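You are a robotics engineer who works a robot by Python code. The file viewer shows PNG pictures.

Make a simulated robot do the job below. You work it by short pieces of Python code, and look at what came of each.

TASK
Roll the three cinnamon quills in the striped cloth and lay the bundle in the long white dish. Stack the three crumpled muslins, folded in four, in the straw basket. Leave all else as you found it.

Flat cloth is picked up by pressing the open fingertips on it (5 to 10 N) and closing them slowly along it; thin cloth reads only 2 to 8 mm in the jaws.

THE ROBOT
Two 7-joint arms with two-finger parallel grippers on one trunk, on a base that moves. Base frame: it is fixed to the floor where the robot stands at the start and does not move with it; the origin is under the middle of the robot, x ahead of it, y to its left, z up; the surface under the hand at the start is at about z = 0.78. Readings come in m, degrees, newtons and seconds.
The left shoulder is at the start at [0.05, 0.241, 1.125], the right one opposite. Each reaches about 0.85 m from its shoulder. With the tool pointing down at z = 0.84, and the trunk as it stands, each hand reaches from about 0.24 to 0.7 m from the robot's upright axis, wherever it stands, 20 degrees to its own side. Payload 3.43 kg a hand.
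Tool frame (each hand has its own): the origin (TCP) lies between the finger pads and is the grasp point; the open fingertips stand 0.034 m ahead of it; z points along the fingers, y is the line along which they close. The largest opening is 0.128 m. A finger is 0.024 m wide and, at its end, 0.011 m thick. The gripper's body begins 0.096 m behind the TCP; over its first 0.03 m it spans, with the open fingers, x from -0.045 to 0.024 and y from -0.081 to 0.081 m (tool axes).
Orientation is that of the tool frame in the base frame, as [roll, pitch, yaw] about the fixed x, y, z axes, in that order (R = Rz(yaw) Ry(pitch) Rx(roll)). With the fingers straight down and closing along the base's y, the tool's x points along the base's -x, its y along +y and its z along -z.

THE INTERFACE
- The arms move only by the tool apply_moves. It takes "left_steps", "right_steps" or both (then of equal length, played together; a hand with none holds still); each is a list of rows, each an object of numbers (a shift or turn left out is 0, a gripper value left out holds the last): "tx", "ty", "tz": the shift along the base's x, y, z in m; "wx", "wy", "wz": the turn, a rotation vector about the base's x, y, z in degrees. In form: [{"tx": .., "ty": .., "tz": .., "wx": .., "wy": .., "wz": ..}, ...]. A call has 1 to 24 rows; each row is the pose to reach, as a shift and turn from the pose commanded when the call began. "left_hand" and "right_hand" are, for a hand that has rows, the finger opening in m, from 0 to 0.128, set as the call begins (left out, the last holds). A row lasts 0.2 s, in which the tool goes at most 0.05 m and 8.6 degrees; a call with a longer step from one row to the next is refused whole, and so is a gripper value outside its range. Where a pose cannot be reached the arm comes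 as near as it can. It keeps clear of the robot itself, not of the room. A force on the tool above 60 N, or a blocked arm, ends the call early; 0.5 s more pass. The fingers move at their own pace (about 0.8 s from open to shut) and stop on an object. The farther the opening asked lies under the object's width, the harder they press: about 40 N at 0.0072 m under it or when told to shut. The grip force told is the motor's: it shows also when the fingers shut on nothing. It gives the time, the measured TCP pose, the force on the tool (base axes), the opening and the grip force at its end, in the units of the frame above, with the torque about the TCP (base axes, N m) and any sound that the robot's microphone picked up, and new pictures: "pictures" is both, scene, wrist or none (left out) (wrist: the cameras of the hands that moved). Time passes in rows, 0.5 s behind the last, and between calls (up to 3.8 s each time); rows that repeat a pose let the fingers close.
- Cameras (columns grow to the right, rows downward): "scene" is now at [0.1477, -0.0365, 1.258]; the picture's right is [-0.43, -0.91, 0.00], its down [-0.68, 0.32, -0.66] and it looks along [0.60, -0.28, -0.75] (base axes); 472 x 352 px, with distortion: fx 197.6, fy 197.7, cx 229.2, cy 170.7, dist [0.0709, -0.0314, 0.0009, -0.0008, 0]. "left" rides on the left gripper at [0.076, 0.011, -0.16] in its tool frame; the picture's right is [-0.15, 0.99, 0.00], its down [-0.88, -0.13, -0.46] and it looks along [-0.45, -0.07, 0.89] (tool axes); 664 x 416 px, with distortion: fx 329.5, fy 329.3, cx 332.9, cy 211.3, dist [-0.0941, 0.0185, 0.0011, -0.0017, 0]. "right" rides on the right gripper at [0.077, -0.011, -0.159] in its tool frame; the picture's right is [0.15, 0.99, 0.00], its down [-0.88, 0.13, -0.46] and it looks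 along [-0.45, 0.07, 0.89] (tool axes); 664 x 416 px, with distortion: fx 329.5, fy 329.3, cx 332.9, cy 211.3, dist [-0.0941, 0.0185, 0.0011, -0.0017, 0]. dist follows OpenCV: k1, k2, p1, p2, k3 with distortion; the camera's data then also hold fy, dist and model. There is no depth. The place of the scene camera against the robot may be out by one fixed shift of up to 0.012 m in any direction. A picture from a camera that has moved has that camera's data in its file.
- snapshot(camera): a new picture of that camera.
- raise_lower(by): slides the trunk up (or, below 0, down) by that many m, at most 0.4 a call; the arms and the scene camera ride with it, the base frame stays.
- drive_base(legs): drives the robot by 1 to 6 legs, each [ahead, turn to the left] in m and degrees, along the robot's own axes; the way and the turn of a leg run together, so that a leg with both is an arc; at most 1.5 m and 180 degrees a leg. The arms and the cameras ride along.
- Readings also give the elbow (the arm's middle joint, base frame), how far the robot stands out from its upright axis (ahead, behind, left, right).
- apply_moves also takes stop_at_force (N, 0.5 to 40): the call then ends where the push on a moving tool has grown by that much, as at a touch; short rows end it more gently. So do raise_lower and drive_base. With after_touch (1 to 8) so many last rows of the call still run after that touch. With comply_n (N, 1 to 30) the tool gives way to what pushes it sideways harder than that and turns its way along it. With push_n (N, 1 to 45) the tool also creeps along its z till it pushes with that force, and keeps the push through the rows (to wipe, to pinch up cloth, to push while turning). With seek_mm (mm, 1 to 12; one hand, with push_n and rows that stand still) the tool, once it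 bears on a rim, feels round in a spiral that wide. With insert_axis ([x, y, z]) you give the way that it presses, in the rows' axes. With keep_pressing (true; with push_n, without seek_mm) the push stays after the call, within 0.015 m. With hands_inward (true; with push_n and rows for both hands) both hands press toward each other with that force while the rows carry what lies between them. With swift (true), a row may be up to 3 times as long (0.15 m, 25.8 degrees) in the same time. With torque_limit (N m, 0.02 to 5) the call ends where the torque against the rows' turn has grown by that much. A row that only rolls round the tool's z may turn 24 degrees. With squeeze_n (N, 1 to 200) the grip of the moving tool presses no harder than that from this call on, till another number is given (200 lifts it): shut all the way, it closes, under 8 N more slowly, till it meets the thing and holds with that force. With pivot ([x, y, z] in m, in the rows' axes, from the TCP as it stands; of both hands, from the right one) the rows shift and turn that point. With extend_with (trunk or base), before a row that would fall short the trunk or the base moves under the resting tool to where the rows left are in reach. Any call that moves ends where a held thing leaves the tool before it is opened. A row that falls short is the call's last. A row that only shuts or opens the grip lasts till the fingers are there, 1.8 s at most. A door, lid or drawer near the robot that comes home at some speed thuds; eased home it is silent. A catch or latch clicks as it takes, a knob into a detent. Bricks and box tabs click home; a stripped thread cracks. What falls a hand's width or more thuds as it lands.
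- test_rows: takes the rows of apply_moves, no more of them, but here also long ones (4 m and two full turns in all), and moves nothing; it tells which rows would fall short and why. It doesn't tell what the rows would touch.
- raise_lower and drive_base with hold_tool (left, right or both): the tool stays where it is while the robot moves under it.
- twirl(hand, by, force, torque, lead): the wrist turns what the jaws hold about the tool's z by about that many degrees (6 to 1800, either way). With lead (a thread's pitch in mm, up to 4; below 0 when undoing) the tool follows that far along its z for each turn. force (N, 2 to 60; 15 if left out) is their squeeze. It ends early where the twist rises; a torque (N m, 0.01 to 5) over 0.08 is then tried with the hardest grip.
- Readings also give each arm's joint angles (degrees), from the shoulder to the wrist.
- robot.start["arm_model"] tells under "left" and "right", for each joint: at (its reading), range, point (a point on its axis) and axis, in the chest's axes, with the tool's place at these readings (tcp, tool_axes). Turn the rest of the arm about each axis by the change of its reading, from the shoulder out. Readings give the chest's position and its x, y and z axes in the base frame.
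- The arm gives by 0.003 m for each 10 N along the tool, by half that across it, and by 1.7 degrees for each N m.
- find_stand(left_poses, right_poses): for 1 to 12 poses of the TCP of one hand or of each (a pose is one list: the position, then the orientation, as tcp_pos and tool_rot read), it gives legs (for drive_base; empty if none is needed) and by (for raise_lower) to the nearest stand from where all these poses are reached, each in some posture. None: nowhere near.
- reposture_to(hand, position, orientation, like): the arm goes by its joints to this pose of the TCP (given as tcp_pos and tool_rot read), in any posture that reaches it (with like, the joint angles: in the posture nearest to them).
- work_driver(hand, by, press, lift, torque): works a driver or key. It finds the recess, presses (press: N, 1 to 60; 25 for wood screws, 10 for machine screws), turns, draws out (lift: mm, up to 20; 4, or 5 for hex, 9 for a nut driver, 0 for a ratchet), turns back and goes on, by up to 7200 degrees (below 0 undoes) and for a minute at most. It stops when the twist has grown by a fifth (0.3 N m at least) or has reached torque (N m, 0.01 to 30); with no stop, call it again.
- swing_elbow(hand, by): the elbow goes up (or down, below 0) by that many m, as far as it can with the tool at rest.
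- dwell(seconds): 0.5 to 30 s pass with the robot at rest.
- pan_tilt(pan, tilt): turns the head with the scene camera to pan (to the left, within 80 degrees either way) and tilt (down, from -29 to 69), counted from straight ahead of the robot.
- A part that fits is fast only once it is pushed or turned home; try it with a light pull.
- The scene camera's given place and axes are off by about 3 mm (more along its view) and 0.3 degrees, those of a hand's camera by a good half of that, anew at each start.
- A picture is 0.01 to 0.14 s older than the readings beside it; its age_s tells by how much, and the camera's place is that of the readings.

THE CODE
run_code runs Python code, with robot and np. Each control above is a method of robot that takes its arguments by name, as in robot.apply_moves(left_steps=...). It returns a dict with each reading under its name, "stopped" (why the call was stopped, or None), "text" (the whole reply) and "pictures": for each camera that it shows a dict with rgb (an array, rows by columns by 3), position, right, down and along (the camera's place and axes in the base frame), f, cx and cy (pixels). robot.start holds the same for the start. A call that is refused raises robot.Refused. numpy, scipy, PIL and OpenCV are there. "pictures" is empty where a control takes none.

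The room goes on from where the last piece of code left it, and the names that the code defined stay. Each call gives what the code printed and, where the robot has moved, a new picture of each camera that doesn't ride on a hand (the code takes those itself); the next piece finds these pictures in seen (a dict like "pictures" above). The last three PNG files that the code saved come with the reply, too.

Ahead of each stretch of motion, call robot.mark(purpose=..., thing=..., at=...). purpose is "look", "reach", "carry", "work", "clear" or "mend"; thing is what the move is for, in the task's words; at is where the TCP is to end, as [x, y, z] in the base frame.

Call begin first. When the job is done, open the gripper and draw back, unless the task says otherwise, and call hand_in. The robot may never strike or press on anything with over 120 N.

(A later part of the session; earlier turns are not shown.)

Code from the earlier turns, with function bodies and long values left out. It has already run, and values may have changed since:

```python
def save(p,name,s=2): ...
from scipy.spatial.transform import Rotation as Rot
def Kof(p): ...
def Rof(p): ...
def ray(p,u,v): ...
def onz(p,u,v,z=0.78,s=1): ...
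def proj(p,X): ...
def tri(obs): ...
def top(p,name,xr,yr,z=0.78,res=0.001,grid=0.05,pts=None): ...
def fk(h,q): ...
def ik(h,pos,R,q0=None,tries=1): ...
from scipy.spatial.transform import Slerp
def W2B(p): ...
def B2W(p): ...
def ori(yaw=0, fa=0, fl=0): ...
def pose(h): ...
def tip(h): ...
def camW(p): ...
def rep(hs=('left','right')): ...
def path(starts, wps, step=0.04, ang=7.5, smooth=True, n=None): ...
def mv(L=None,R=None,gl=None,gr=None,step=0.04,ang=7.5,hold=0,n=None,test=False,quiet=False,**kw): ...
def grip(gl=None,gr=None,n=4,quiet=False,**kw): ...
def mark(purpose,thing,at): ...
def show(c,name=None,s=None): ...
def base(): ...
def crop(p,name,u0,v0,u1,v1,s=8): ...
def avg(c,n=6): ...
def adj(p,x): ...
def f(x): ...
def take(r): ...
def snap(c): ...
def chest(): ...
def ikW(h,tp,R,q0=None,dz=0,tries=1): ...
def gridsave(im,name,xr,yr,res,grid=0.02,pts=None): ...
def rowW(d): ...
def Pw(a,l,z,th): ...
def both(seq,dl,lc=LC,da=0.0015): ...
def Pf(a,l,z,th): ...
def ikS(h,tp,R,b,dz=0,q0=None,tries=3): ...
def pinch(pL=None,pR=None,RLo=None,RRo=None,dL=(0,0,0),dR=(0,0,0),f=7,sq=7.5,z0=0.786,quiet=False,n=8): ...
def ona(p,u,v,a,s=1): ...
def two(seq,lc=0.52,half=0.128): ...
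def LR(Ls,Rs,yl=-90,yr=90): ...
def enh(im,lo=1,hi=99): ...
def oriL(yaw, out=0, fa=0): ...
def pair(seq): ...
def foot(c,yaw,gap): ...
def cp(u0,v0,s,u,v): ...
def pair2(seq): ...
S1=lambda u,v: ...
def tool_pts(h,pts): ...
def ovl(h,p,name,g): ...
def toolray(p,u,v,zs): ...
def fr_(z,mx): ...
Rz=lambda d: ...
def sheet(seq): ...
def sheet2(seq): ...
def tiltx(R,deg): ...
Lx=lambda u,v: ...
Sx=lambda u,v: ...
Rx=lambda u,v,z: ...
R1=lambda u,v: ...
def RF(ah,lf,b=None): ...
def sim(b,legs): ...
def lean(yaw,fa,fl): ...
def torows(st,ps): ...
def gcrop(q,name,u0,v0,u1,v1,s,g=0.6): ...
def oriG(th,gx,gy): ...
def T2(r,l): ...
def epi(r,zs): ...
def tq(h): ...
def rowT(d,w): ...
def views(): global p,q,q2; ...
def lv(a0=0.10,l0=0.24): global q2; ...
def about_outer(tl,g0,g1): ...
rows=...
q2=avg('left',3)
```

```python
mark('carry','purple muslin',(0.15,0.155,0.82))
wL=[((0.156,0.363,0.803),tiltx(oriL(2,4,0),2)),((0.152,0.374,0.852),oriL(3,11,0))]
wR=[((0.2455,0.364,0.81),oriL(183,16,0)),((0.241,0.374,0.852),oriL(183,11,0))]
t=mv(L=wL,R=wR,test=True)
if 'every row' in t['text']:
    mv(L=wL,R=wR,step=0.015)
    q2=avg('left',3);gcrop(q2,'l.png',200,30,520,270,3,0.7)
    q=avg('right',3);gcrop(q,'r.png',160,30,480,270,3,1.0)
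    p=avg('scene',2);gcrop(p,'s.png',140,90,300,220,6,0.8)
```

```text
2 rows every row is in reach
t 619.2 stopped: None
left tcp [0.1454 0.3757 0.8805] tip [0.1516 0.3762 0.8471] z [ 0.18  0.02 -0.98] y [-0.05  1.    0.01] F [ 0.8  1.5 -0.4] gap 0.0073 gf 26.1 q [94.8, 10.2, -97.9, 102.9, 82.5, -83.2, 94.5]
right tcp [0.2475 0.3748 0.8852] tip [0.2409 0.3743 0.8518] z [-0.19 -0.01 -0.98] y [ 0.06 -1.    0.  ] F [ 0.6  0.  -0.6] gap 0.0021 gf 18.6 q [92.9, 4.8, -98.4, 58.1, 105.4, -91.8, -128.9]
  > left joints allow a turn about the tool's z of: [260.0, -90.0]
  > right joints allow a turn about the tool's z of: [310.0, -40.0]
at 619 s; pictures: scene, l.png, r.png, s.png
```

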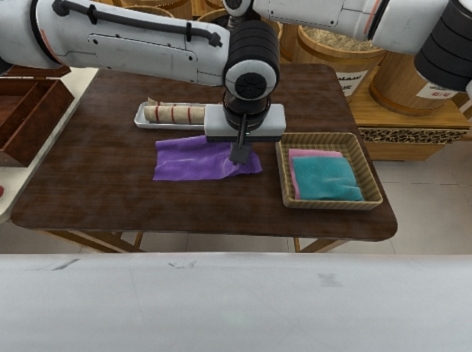

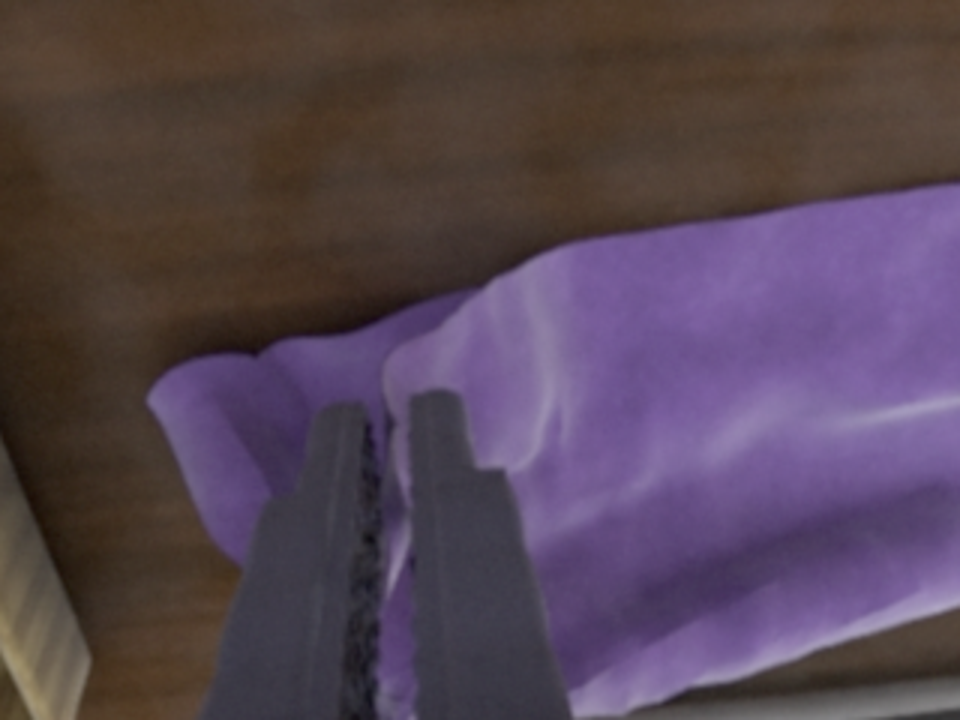

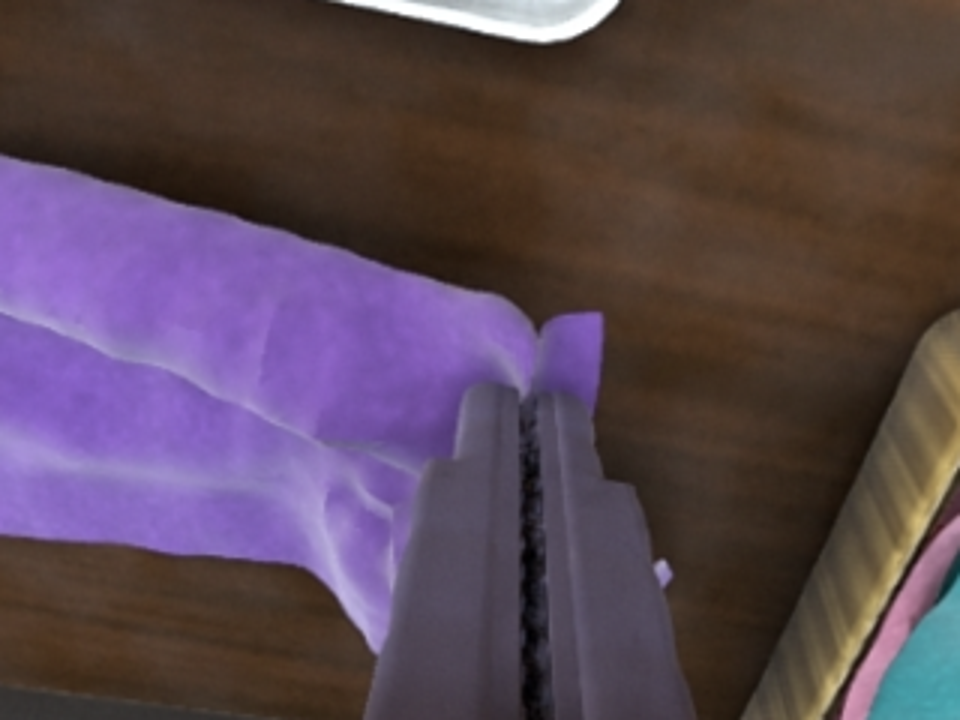

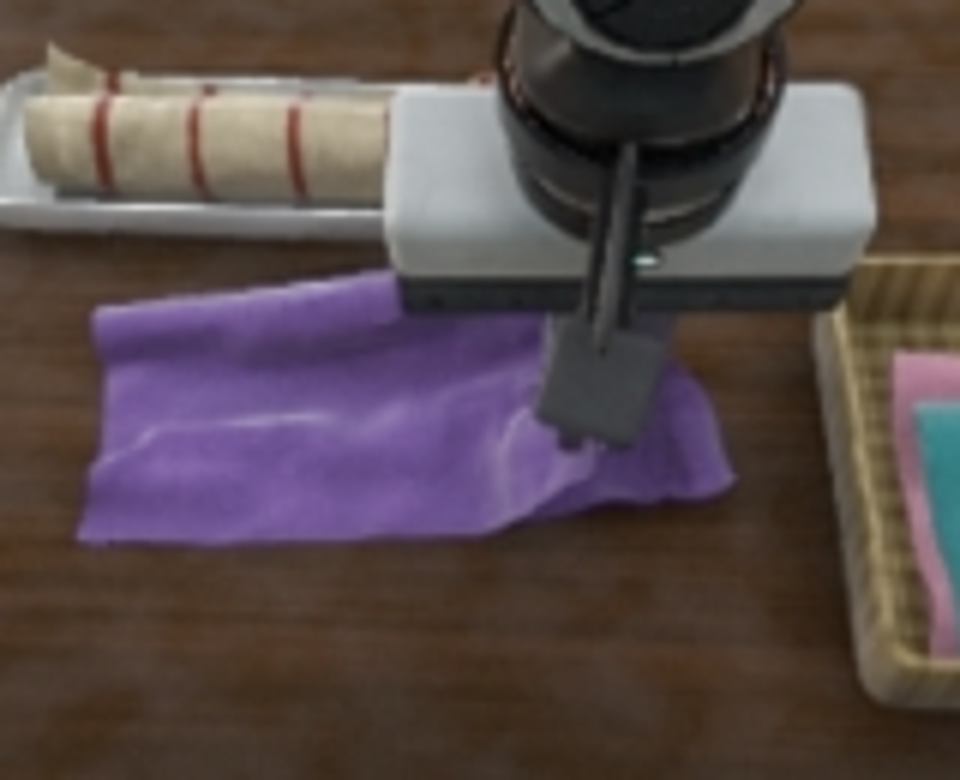

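```python
L,R=pair([(0.19,0.40,0.95,183,0.045,11,0),(0.18,0.43,1.045,172,0.045,12,0),(0.175,0.43,1.075,135,0.045,13,0),(0.17,0.42,1.075,95,0.045,13,0)])
t=mv(L=L,R=R,test=True)
if 'every row' in t['text']:
    mark('mend','purple muslin',L[-1][0])
    mv(L=L,R=R,step=0.03,ang=7)
```

```text
17 rows every row is in reach
t 623.5 stopped: None
left tcp [0.1649 0.4724 1.1079] tip [0.1654 0.4646 1.0748] z [ 0.02 -0.23 -0.97] y [ 1.    0.09 -0.  ] F [ 0.   2.2 -0.4] gap 0.0019 gf 4.3 q [103.1, 29.1, -68.7, 93.7, 108.6, -103.6, -15.1]
right tcp [0.1752 0.3669 1.1074] tip [0.1745 0.3746 1.0743] z [-0.02  0.23 -0.97] y [-1.   -0.09  0.  ] F [-0.6 -0.4 -0.9] gap 0.0019 gf 18.0 q [119.2, 22.9, -91.8, 86.8, 122.5, -89.0, -26.4]
  > left joints allow a turn about the tool's z of: [160.0, -220.0]
  > right joints allow a turn about the tool's z of: [220.0, -150.0]
at 624 s; pictures: scene
```

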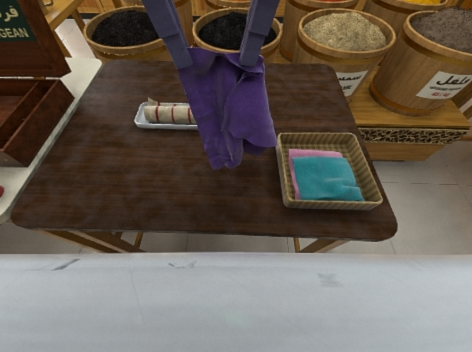

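```python
p=avg('scene',3);q=avg('right',3);q2=avg('left',3)
gcrop(p,'s.png',140,10,320,190,5,0.7);gcrop(q,'r.png',220,20,460,270,4,1.0);gcrop(q2,'l.png',220,20,460,270,4,0.7)
```

```text
at 625 s; pictures: s.png, r.png, l.png
```

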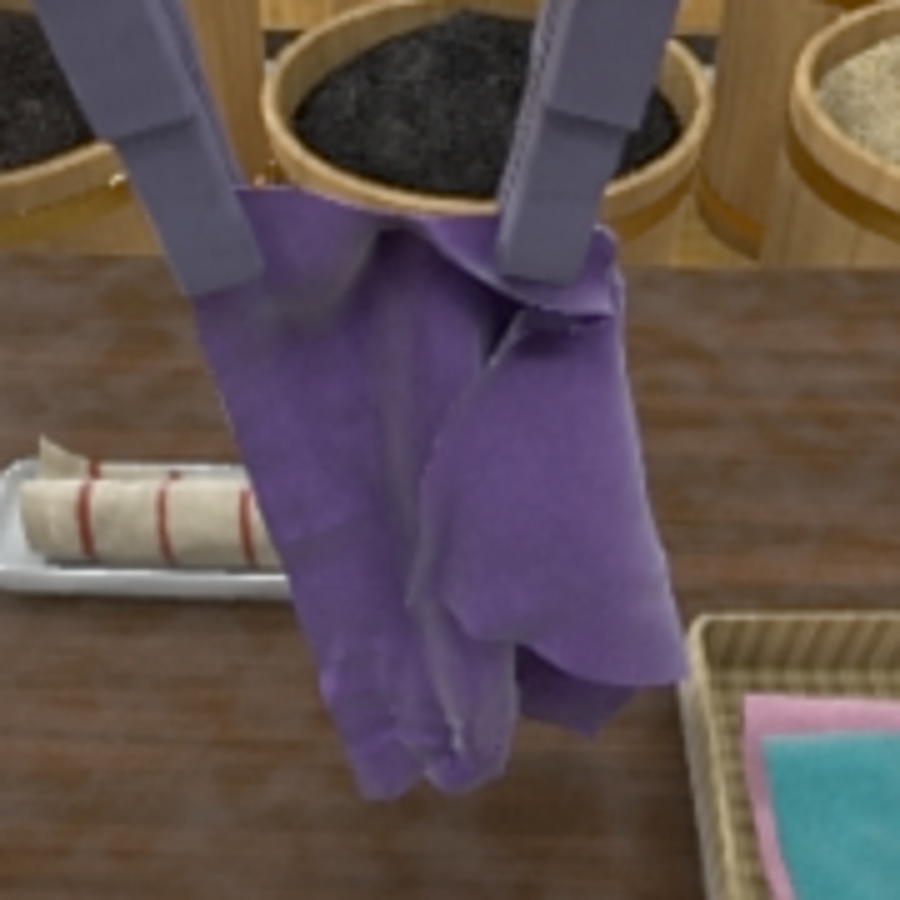

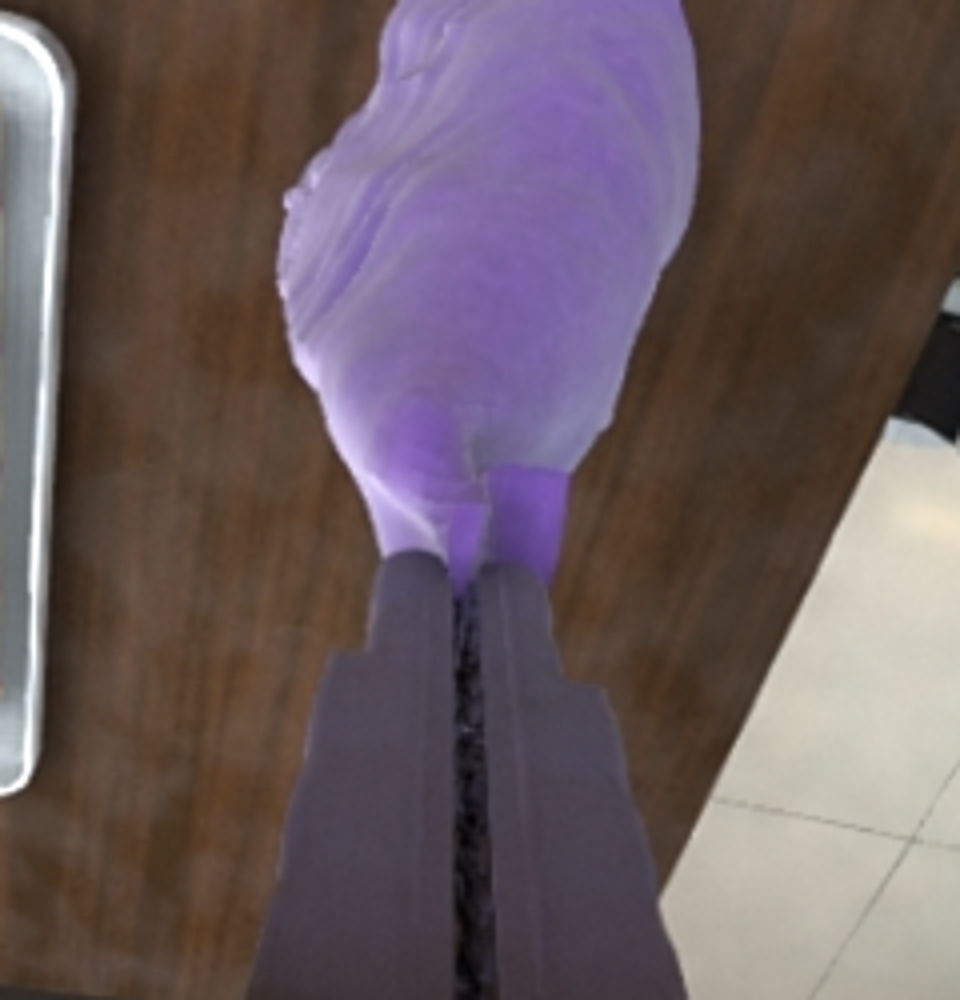

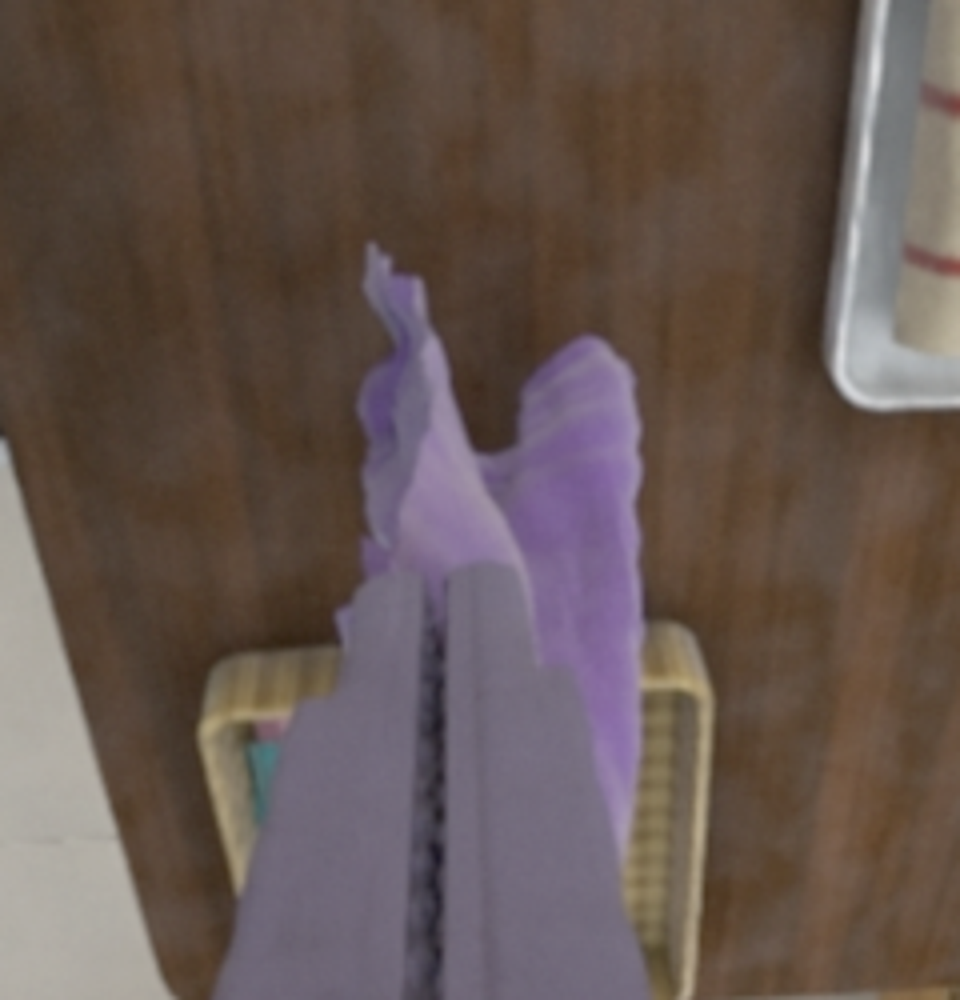

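```python
wL=[((0.168,0.51,1.13),oriL(-88,13)),((0.17,0.555,1.185),oriL(-90,12))]
wR=[((0.173,0.425,1.11),oriL(92,25)),((0.17,0.492,1.125),oriL(90,42))]
t=mv(L=wL,R=wR,test=True)
if 'every row' in t['text']:
    mark('mend','purple muslin',wL[-1][0])
    mv(L=wL,R=wR,gl=0.0,squeeze_n=20,step=0.025,ang=7)
    p=avg('scene',2);gcrop(p,'s.png',80,0,300,190,4,0.7)
```

```text
6 rows every row is in reach
t 626.7 stopped: None
left tcp [0.1695 0.5618 1.218 ] tip [0.1696 0.5548 1.1847] z [ 0.   -0.21 -0.98] y [ 1. -0.  0.] F [ 1.4  0.5 -0.8] gap 0.0018 gf 19.7 q [127.5, 34.2, -87.0, 75.9, 125.4, -110.4, -38.8]
right tcp [0.1693 0.4703 1.1511] tip [0.1693 0.4931 1.1259] z [-0.    0.67 -0.74] y [-1.  0.  0.] F [-1.9 -1.9  0.3] gap 0.0019 gf 18.4 q [112.9, 24.1, -84.0, 90.7, 124.6, -64.3, -18.7]
  > left joints allow a turn about the tool's z of: [130.0, -230.0]
  > right joints allow a turn about the tool's z of: [210.0, -160.0]
at 628 s; pictures: scene, s.png
```

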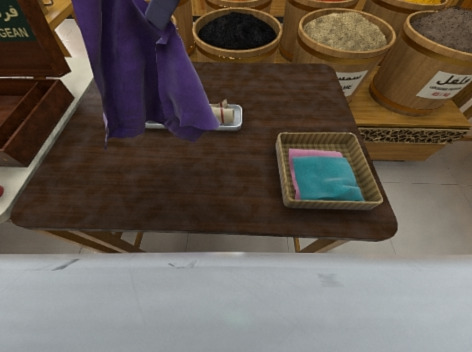

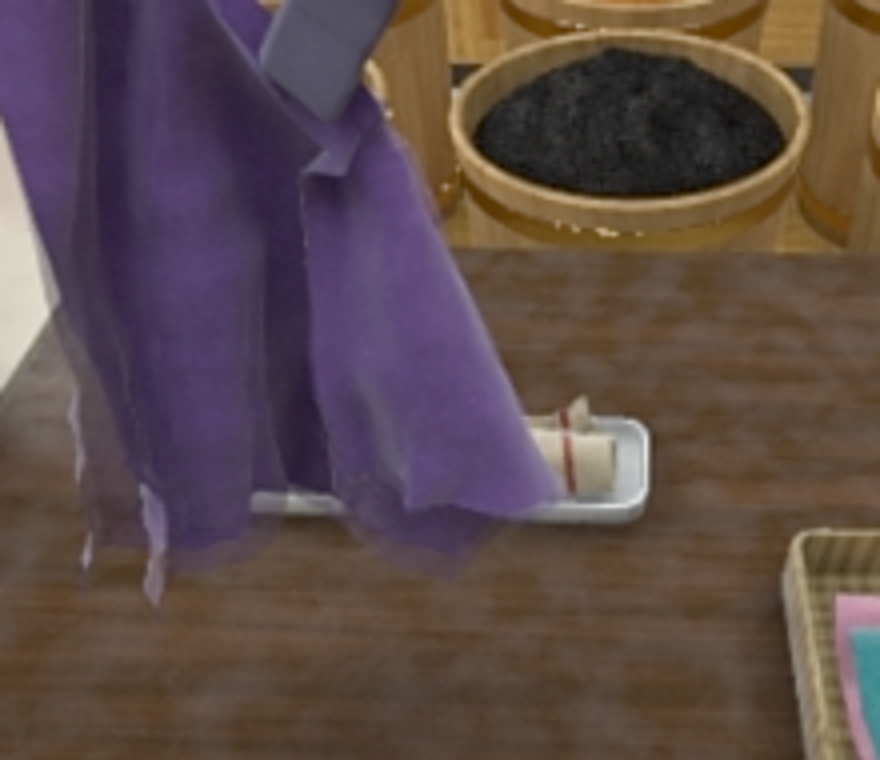

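```python
RR0=fr_([0.05,0.97,-0.2],[0,0,1])
wR=[((0.169,0.49,1.129),oriL(90,42)),((0.169,0.455,1.14),oriL(90,46)),((0.17,0.40,1.08),oriL(90,62)),((0.17,0.395,1.0),RR0)]
t=mv(R=wR,test=True)
if 'every row' in t['text']:
    grip(gr=0.028,n=1,quiet=True)
    mv(R=wR[1:],step=0.03,ang=7)
```

```text
7 rows every row is in reach
t 633.3 stopped: None
right tcp [0.1689 0.3613 1.0069] tip [0.1707 0.3945 1.0001] z [ 0.05  0.98 -0.2 ] y [-1.    0.05  0.  ] F [-4.3 -1.3 -2.7] gap 0.0281 gf 0.2 q [62.3, 57.3, -70.5, 112.8, 141.7, -34.7, -69.6]
  > right joints allow a turn about the tool's z of: [260.0, -120.0]
at 634 s; pictures: scene
```

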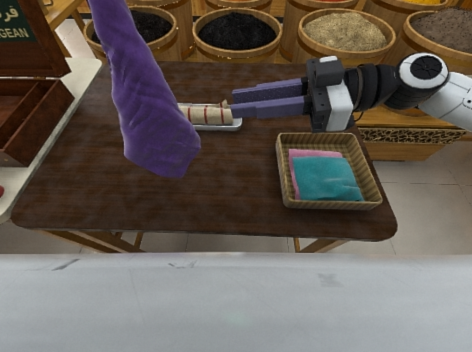

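```python
p=avg('scene',3);q=avg('right',3);q2=avg('left',3)
gcrop(p,'s.png',70,0,250,190,5,0.7);gcrop(q,'r.png',200,20,480,290,4,0.9);gcrop(q2,'l.png',220,0,460,250,4,0.7)
```

```text
at 637 s; pictures: s.png, r.png, l.png
```

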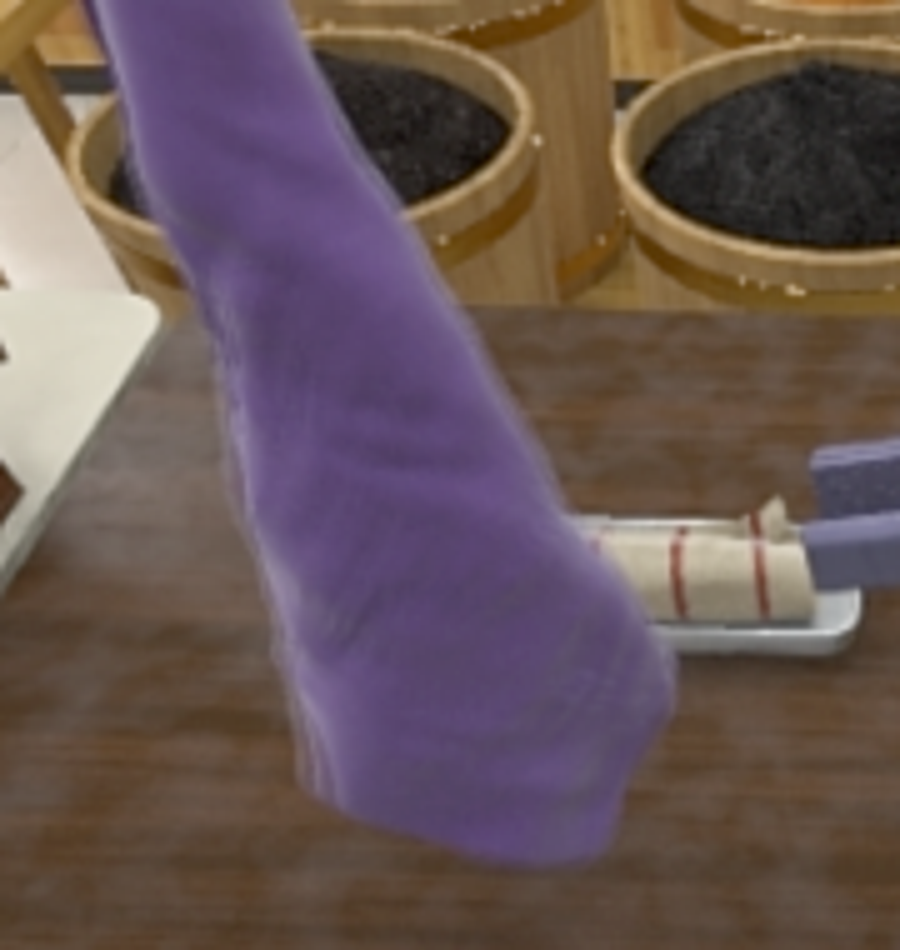

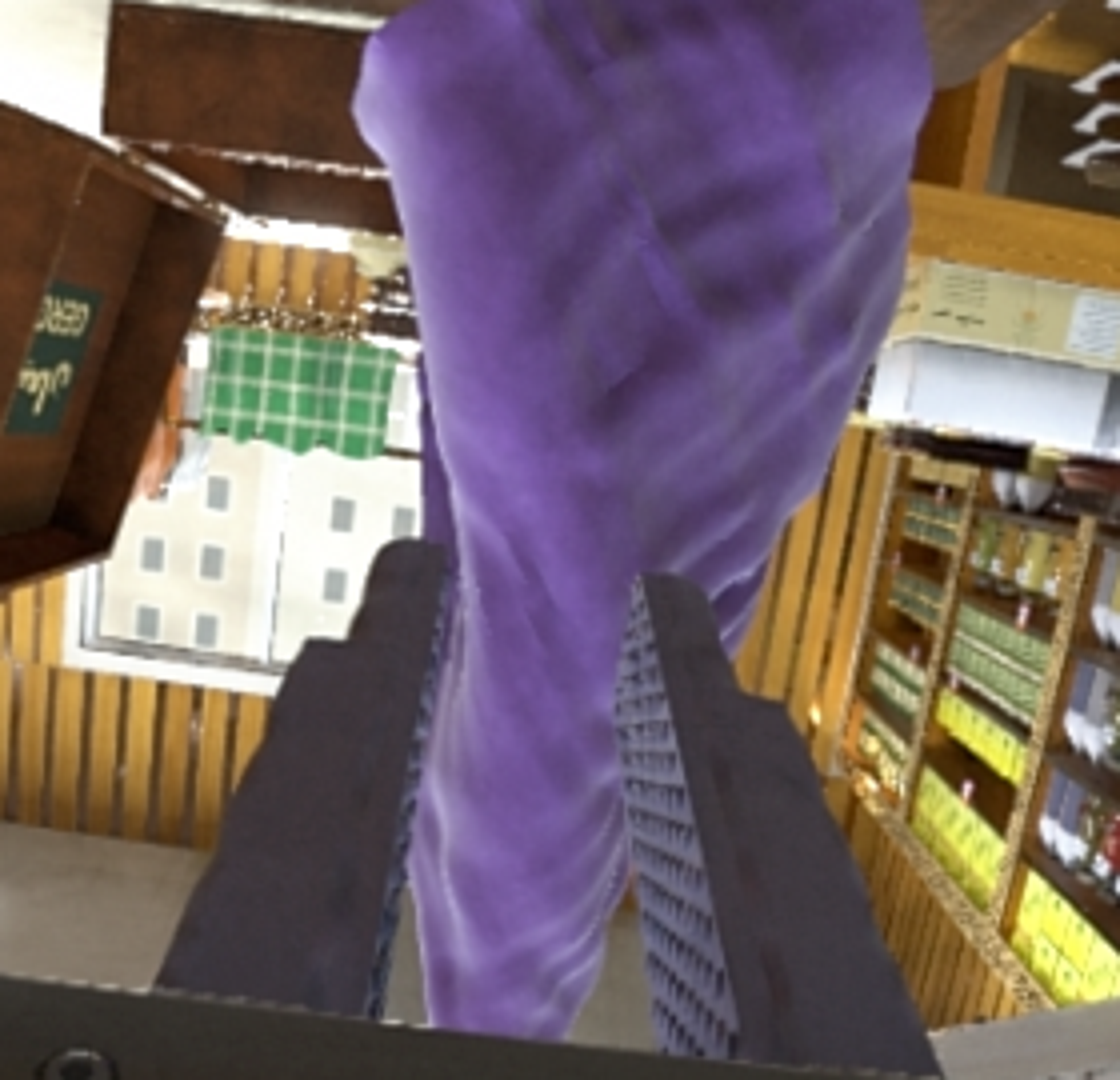

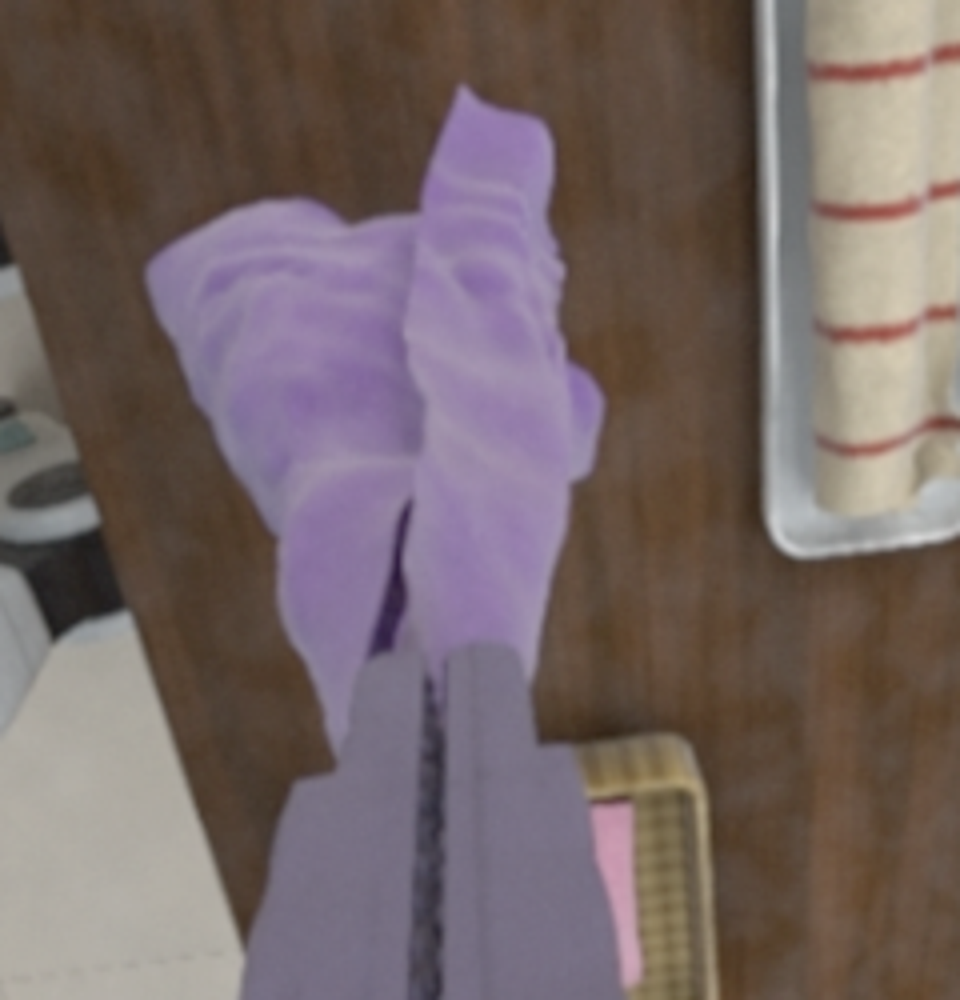

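```python
for z in (0.96,0.94,0.92): print(onz(q2,*cp(220,0,4,462,85),z).round(3),onz(q2,*cp(220,0,4,545,125),z-0.01).round(3))
wL=[((0.172,0.555,1.187),oriL(-30,10)),((0.18,0.555,1.19),oriL(45,10))]
t=mv(L=wL,test=True)
if 'every row' in t['text']:
    mark('reach','purple muslin',(0.16,0.50,0.94))
    mv(L=wL,ang=7)
```

```text
[0.187 0.612 0.96 ] [0.209 0.597 0.95 ]
[0.188 0.609 0.94 ] [0.211 0.593 0.93 ]
[0.188 0.606 0.92 ] [0.212 0.589 0.91 ]
20 rows every row is in reach
t 641.7 stopped: None
left tcp [0.1756 0.5509 1.2238] tip [0.1799 0.5552 1.1903] z [ 0.13  0.12 -0.98] y [-0.71  0.71 -0.  ] F [0.1 0.7 0.2] gap 0.0018 gf 19.3 q [145.4, 22.2, -111.9, 77.1, 127.9, -104.5, 91.5]
  > left joints allow a turn about the tool's z of: [270.0, -100.0]
at 642 s; pictures: scene
```

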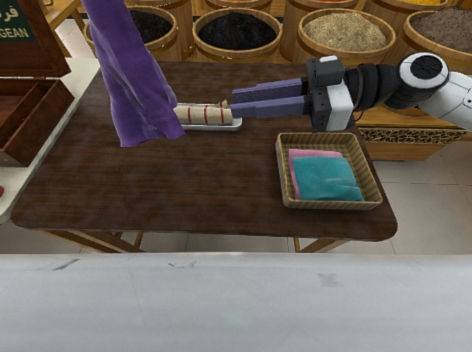

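```python
p=avg('scene',3);q=avg('right',3);q2=avg('left',3)
gcrop(p,'s.png',70,0,250,190,5,0.7);gcrop(q,'r.png',200,0,520,270,4,0.9);gcrop(q2,'l.png',220,0,460,250,4,0.7)
```

```text
at 645 s; pictures: s.png, r.png, l.png
```

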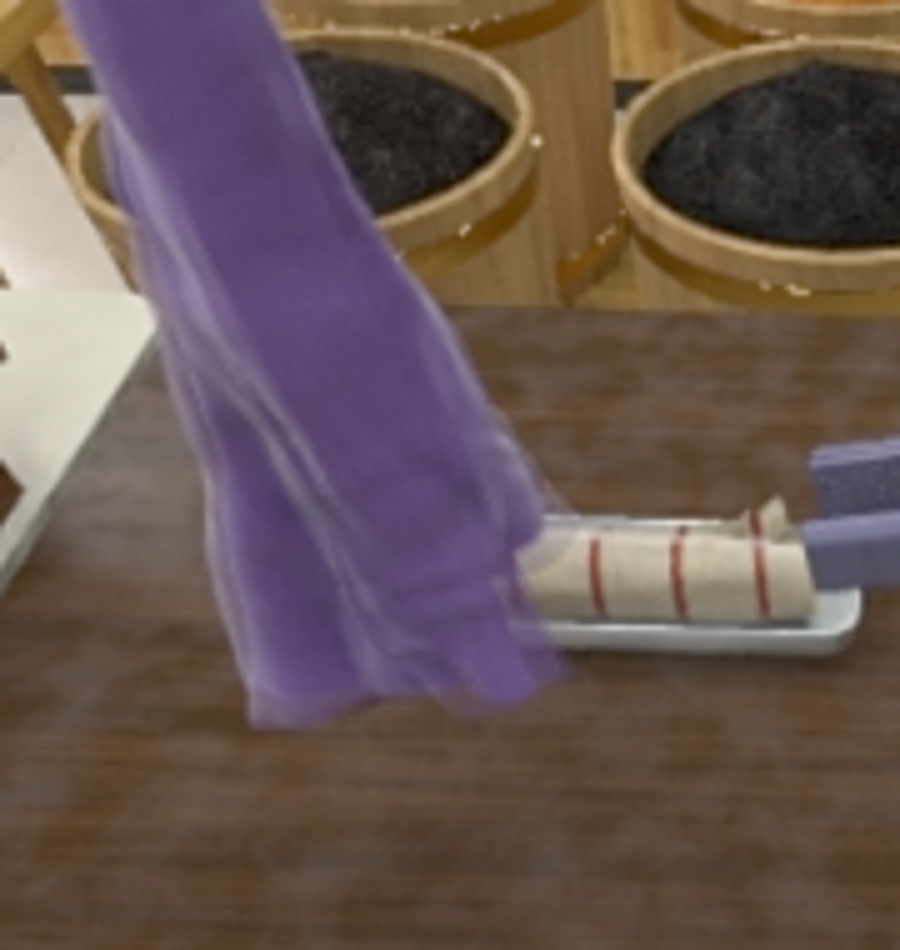

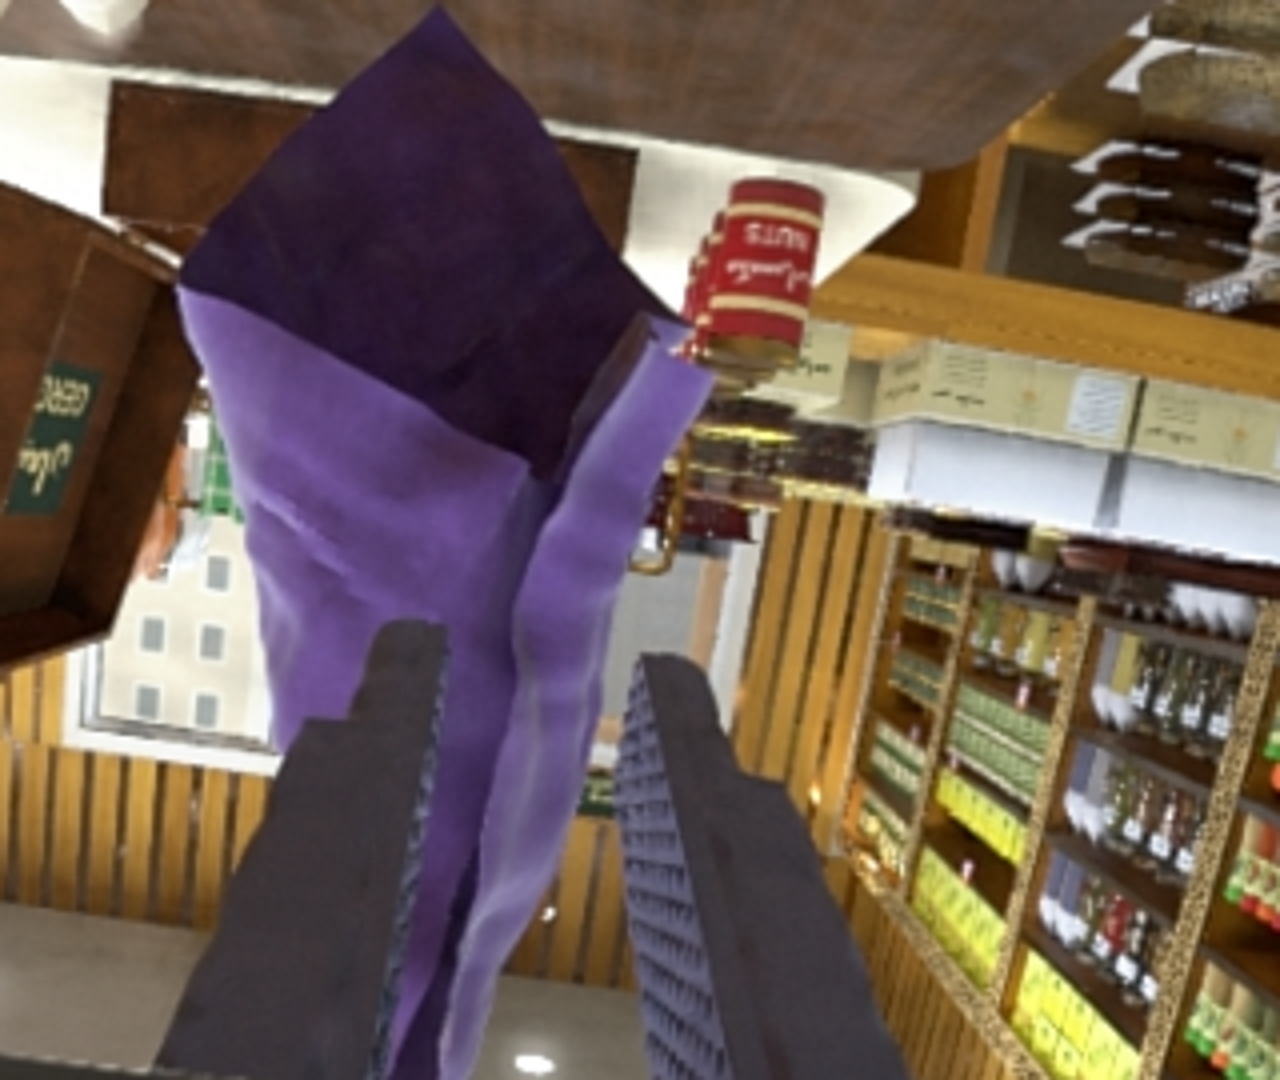

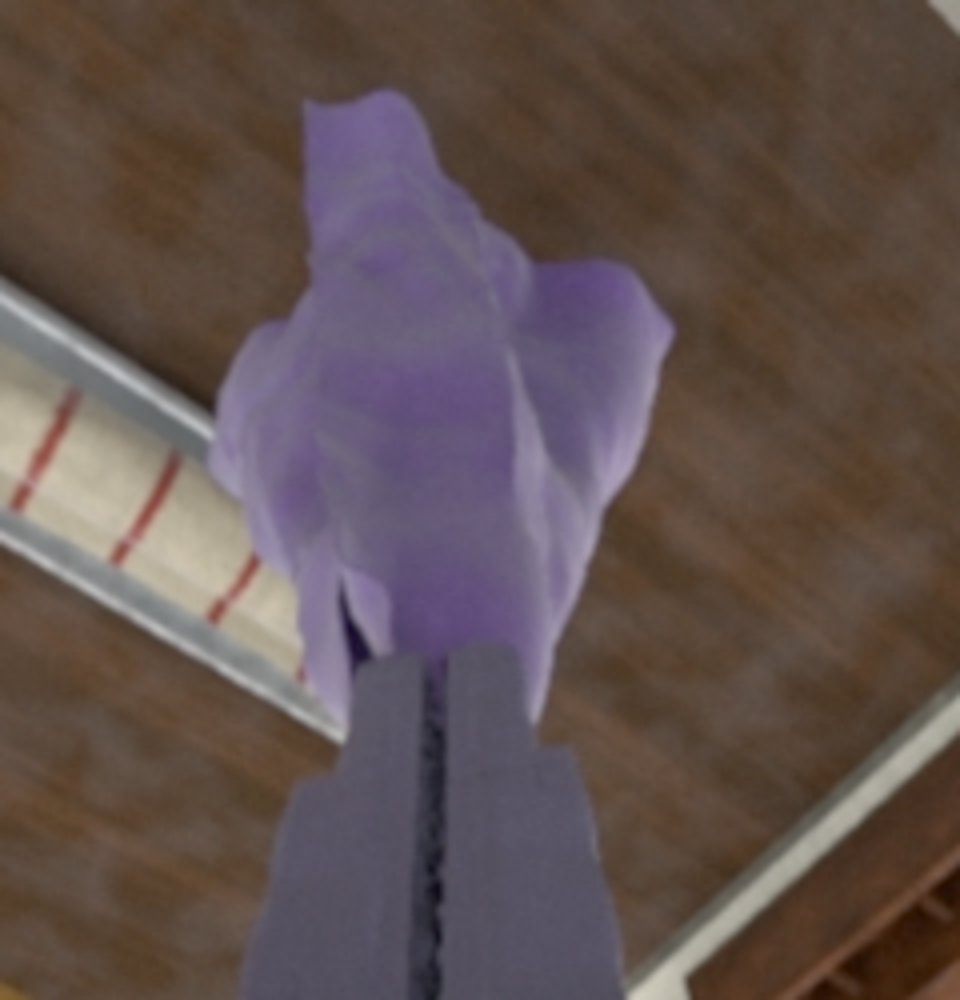

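```python
p=avg('scene',3);q=avg('right',3);q2=avg('left',3)
gcrop(p,'s.png',70,0,250,190,5,0.7);gcrop(q,'r.png',200,0,520,270,4,0.9);gcrop(q2,'l.png',220,0,460,250,4,0.7)
```

```text
at 645 s; pictures: s.png, r.png, l.png
```

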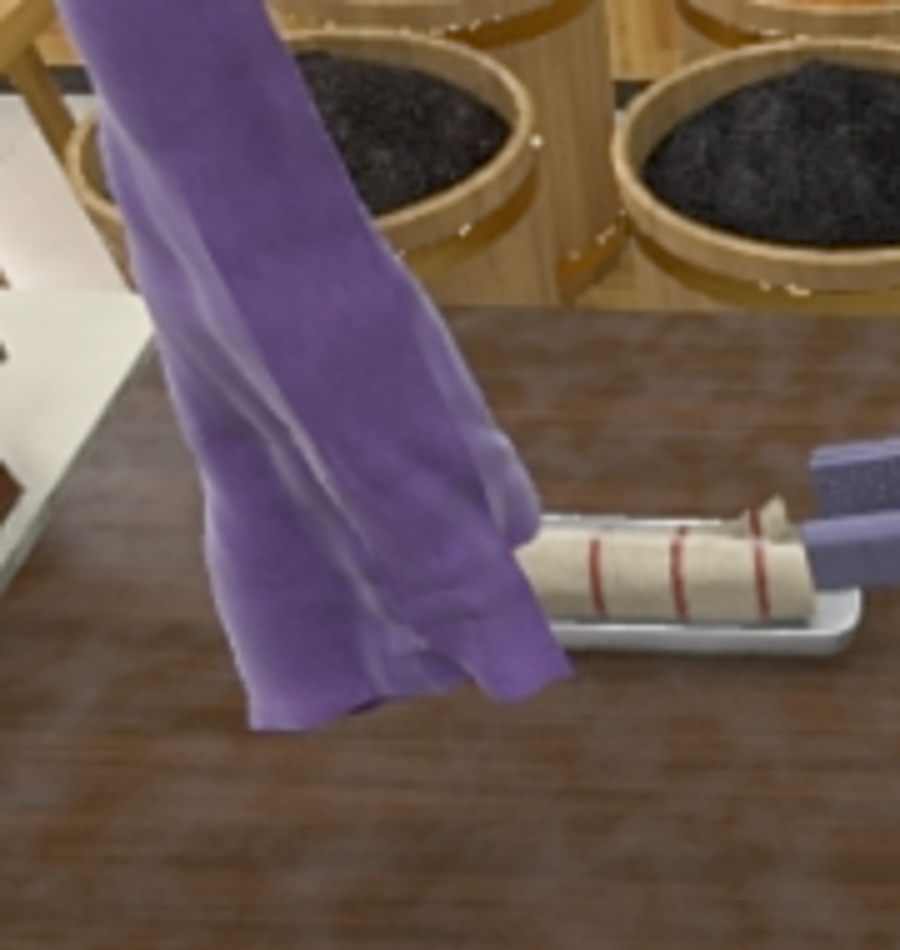

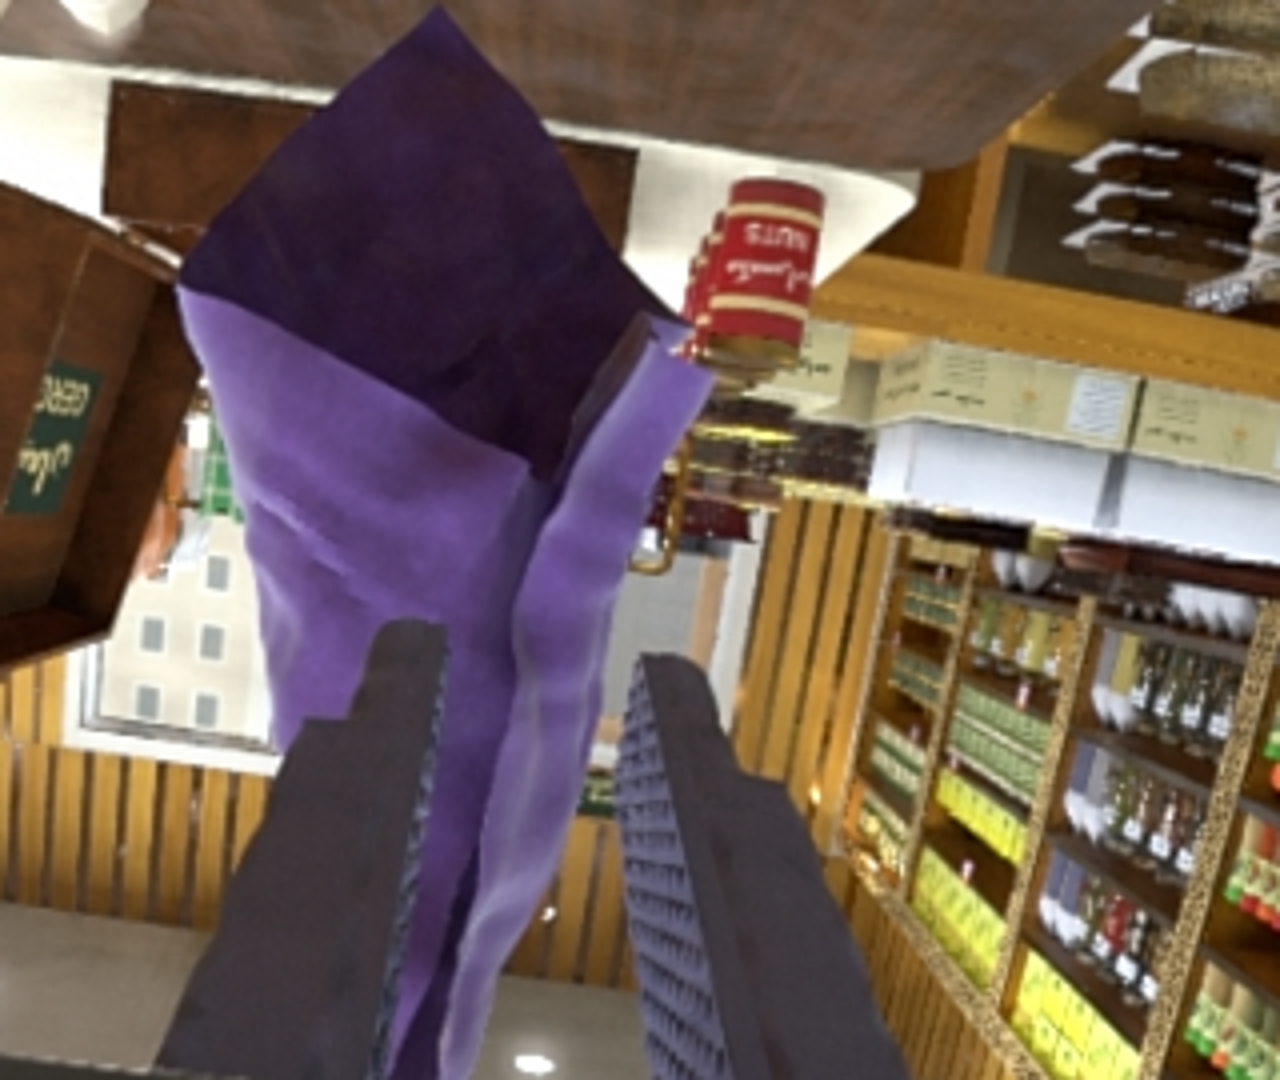

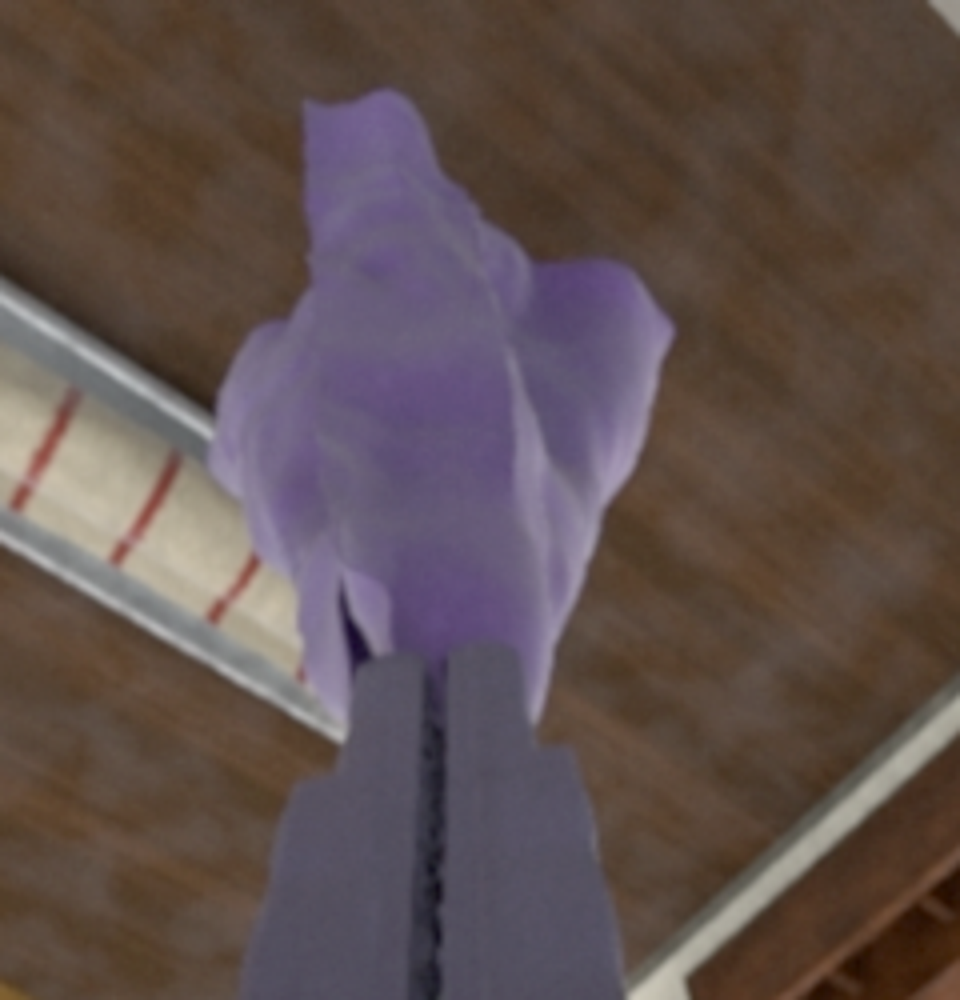

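```python
def T3(s=None,r=None,l=None):
    o=[]
    if s: o.append((p,*cp(70,0,5,*s),1))
    if r: o.append((q,*cp(200,0,4,*r),1))
    if l: o.append((q2,*cp(220,0,4,*l),1))
    X,e=tri(o);return X.round(4),np.round(e,4)
print('c4',T3((575,672),(652,340),(305,102)),T3(None,(652,340),(305,102)))
print('fold',T3((510,702),(715,375),(385,90)),T3(None,(715,375),(385,90)))
print('hem1',T3((530,580),(590,450),(307,200)))
print('hem2',T3((505,530),(540,535),(312,265)))
print('diag',T3(None,(440,5),(672,332)))
print('other',T3(None,(525,462),(262,328)))
```

```text
c4 (array([0.1569, 0.4922, 0.9295]), array([0.0027, 0.0021, 0.0009])) (array([0.1562, 0.4915, 0.9279]), array([0.0003, 0.0003]))
fold (array([0.1392, 0.5123, 0.9324]), array([0.0042, 0.0014, 0.0037])) (array([0.1393, 0.5087, 0.9314]), array([0., 0.]))
hem1 (array([0.1721, 0.5065, 0.9584]), array([0.0077, 0.0089, 0.0016]))
hem2 (array([0.1808, 0.5149, 0.9783]), array([0.0056, 0.0079, 0.0027]))
diag (array([0.1937, 0.6601, 0.8104]), array([0.0385, 0.0385]))
other (array([0.1953, 0.5151, 0.9614]), array([0.0156, 0.0156]))
at 645 s; pictures: none, as the robot has not moved
```

```python
C=np.array([0.1562,0.4915,0.928]);u2=np.array([-0.55,0.83,0.02]);u2/=np.linalg.norm(u2)
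RRg=fr_(u2,[0.33,0.22,0.92]);print(RRg.round(2))
G=C+0.018*np.array([-0.68,0.72,0.14])+0.012*np.array([0.42,0.40,0.81]);print(G)
Rm=Slerp([0,1],Rot.from_matrix([pose('right')[1],RRg]))(0.7).as_matrix()
w=[(G-0.085*u2+[0,0,0.015],Rm),(G-0.06*u2,RRg),(G-0.04*u2,RRg)]
t=mv(R=w+[(G,RRg)],test=True);print(ikW('right',G,RRg))
P=G-0.04*u2
print('cam',(P+RRg@np.array([0.077+0.03,-0.011,-0.159-0.034])).round(3))
```

```text
[[-0.34 -0.76 -0.55]
 [-0.2  -0.51  0.83]
 [-0.92  0.4   0.02]]
[0.149   0.50926 0.94024]
9 rows every row is in reach
(array([ 61.,  13., -73.,  55., 154., -82., -75.]), np.float64(0.0), array([0.07, 0.1 , 0.99]))
cam [0.25  0.299 0.833]
at 645 s; pictures: scene
```

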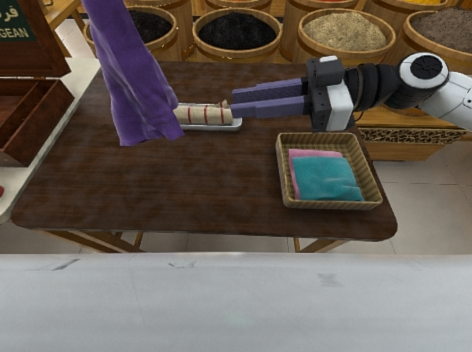

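```python
u2=np.array([-0.54,0.82,-0.17]);u2/=np.linalg.norm(u2)
RRg=fr_(u2,[0.30,0.25,0.92]);print(RRg.round(2))
Rm=Slerp([0,1],Rot.from_matrix([pose('right')[1],RRg]))(0.6).as_matrix()
w=[(G-0.085*u2+[-0.01,0,0.018],Rm),(G-0.06*u2,RRg),(G-0.04*u2,RRg)]
for P,R_ in w: print('cam',(P+R_@np.array([0.077+0.03,-0.011,-0.159-0.034])).round(3))
t=mv(R=w+[(G,RRg)],test=True)
if 'every row' in t['text']:
    mv(R=w,gr=0.022,step=0.02,ang=7)
    q=avg('right',3);ovl('right',q,'r.png',0.022)
    q2=avg('left',3);gcrop(q2,'l.png',220,0,400,130,6,0.7)
```

```text
[[-0.24 -0.81 -0.54]
 [-0.35 -0.45  0.82]
 [-0.91  0.39 -0.17]]
cam [0.239 0.235 0.91 ]
cam [0.269 0.269 0.882]
cam [0.258 0.285 0.879]
8 rows every row is in reach
t 646.9 stopped: None
right tcp [0.1889 0.4488 0.9531] tip [0.1704 0.4767 0.9473] z [-0.54  0.82 -0.17] y [-0.8  -0.45  0.39] F [-1.7 -2.5 -0.8] gap 0.0229 gf 0.1 q [65.0, 16.6, -67.9, 58.0, 142.5, -84.5, -67.1]
  > right joints allow a turn about the tool's z of: [250.0, -110.0]
at 648 s; pictures: scene, r.png, l.png
```

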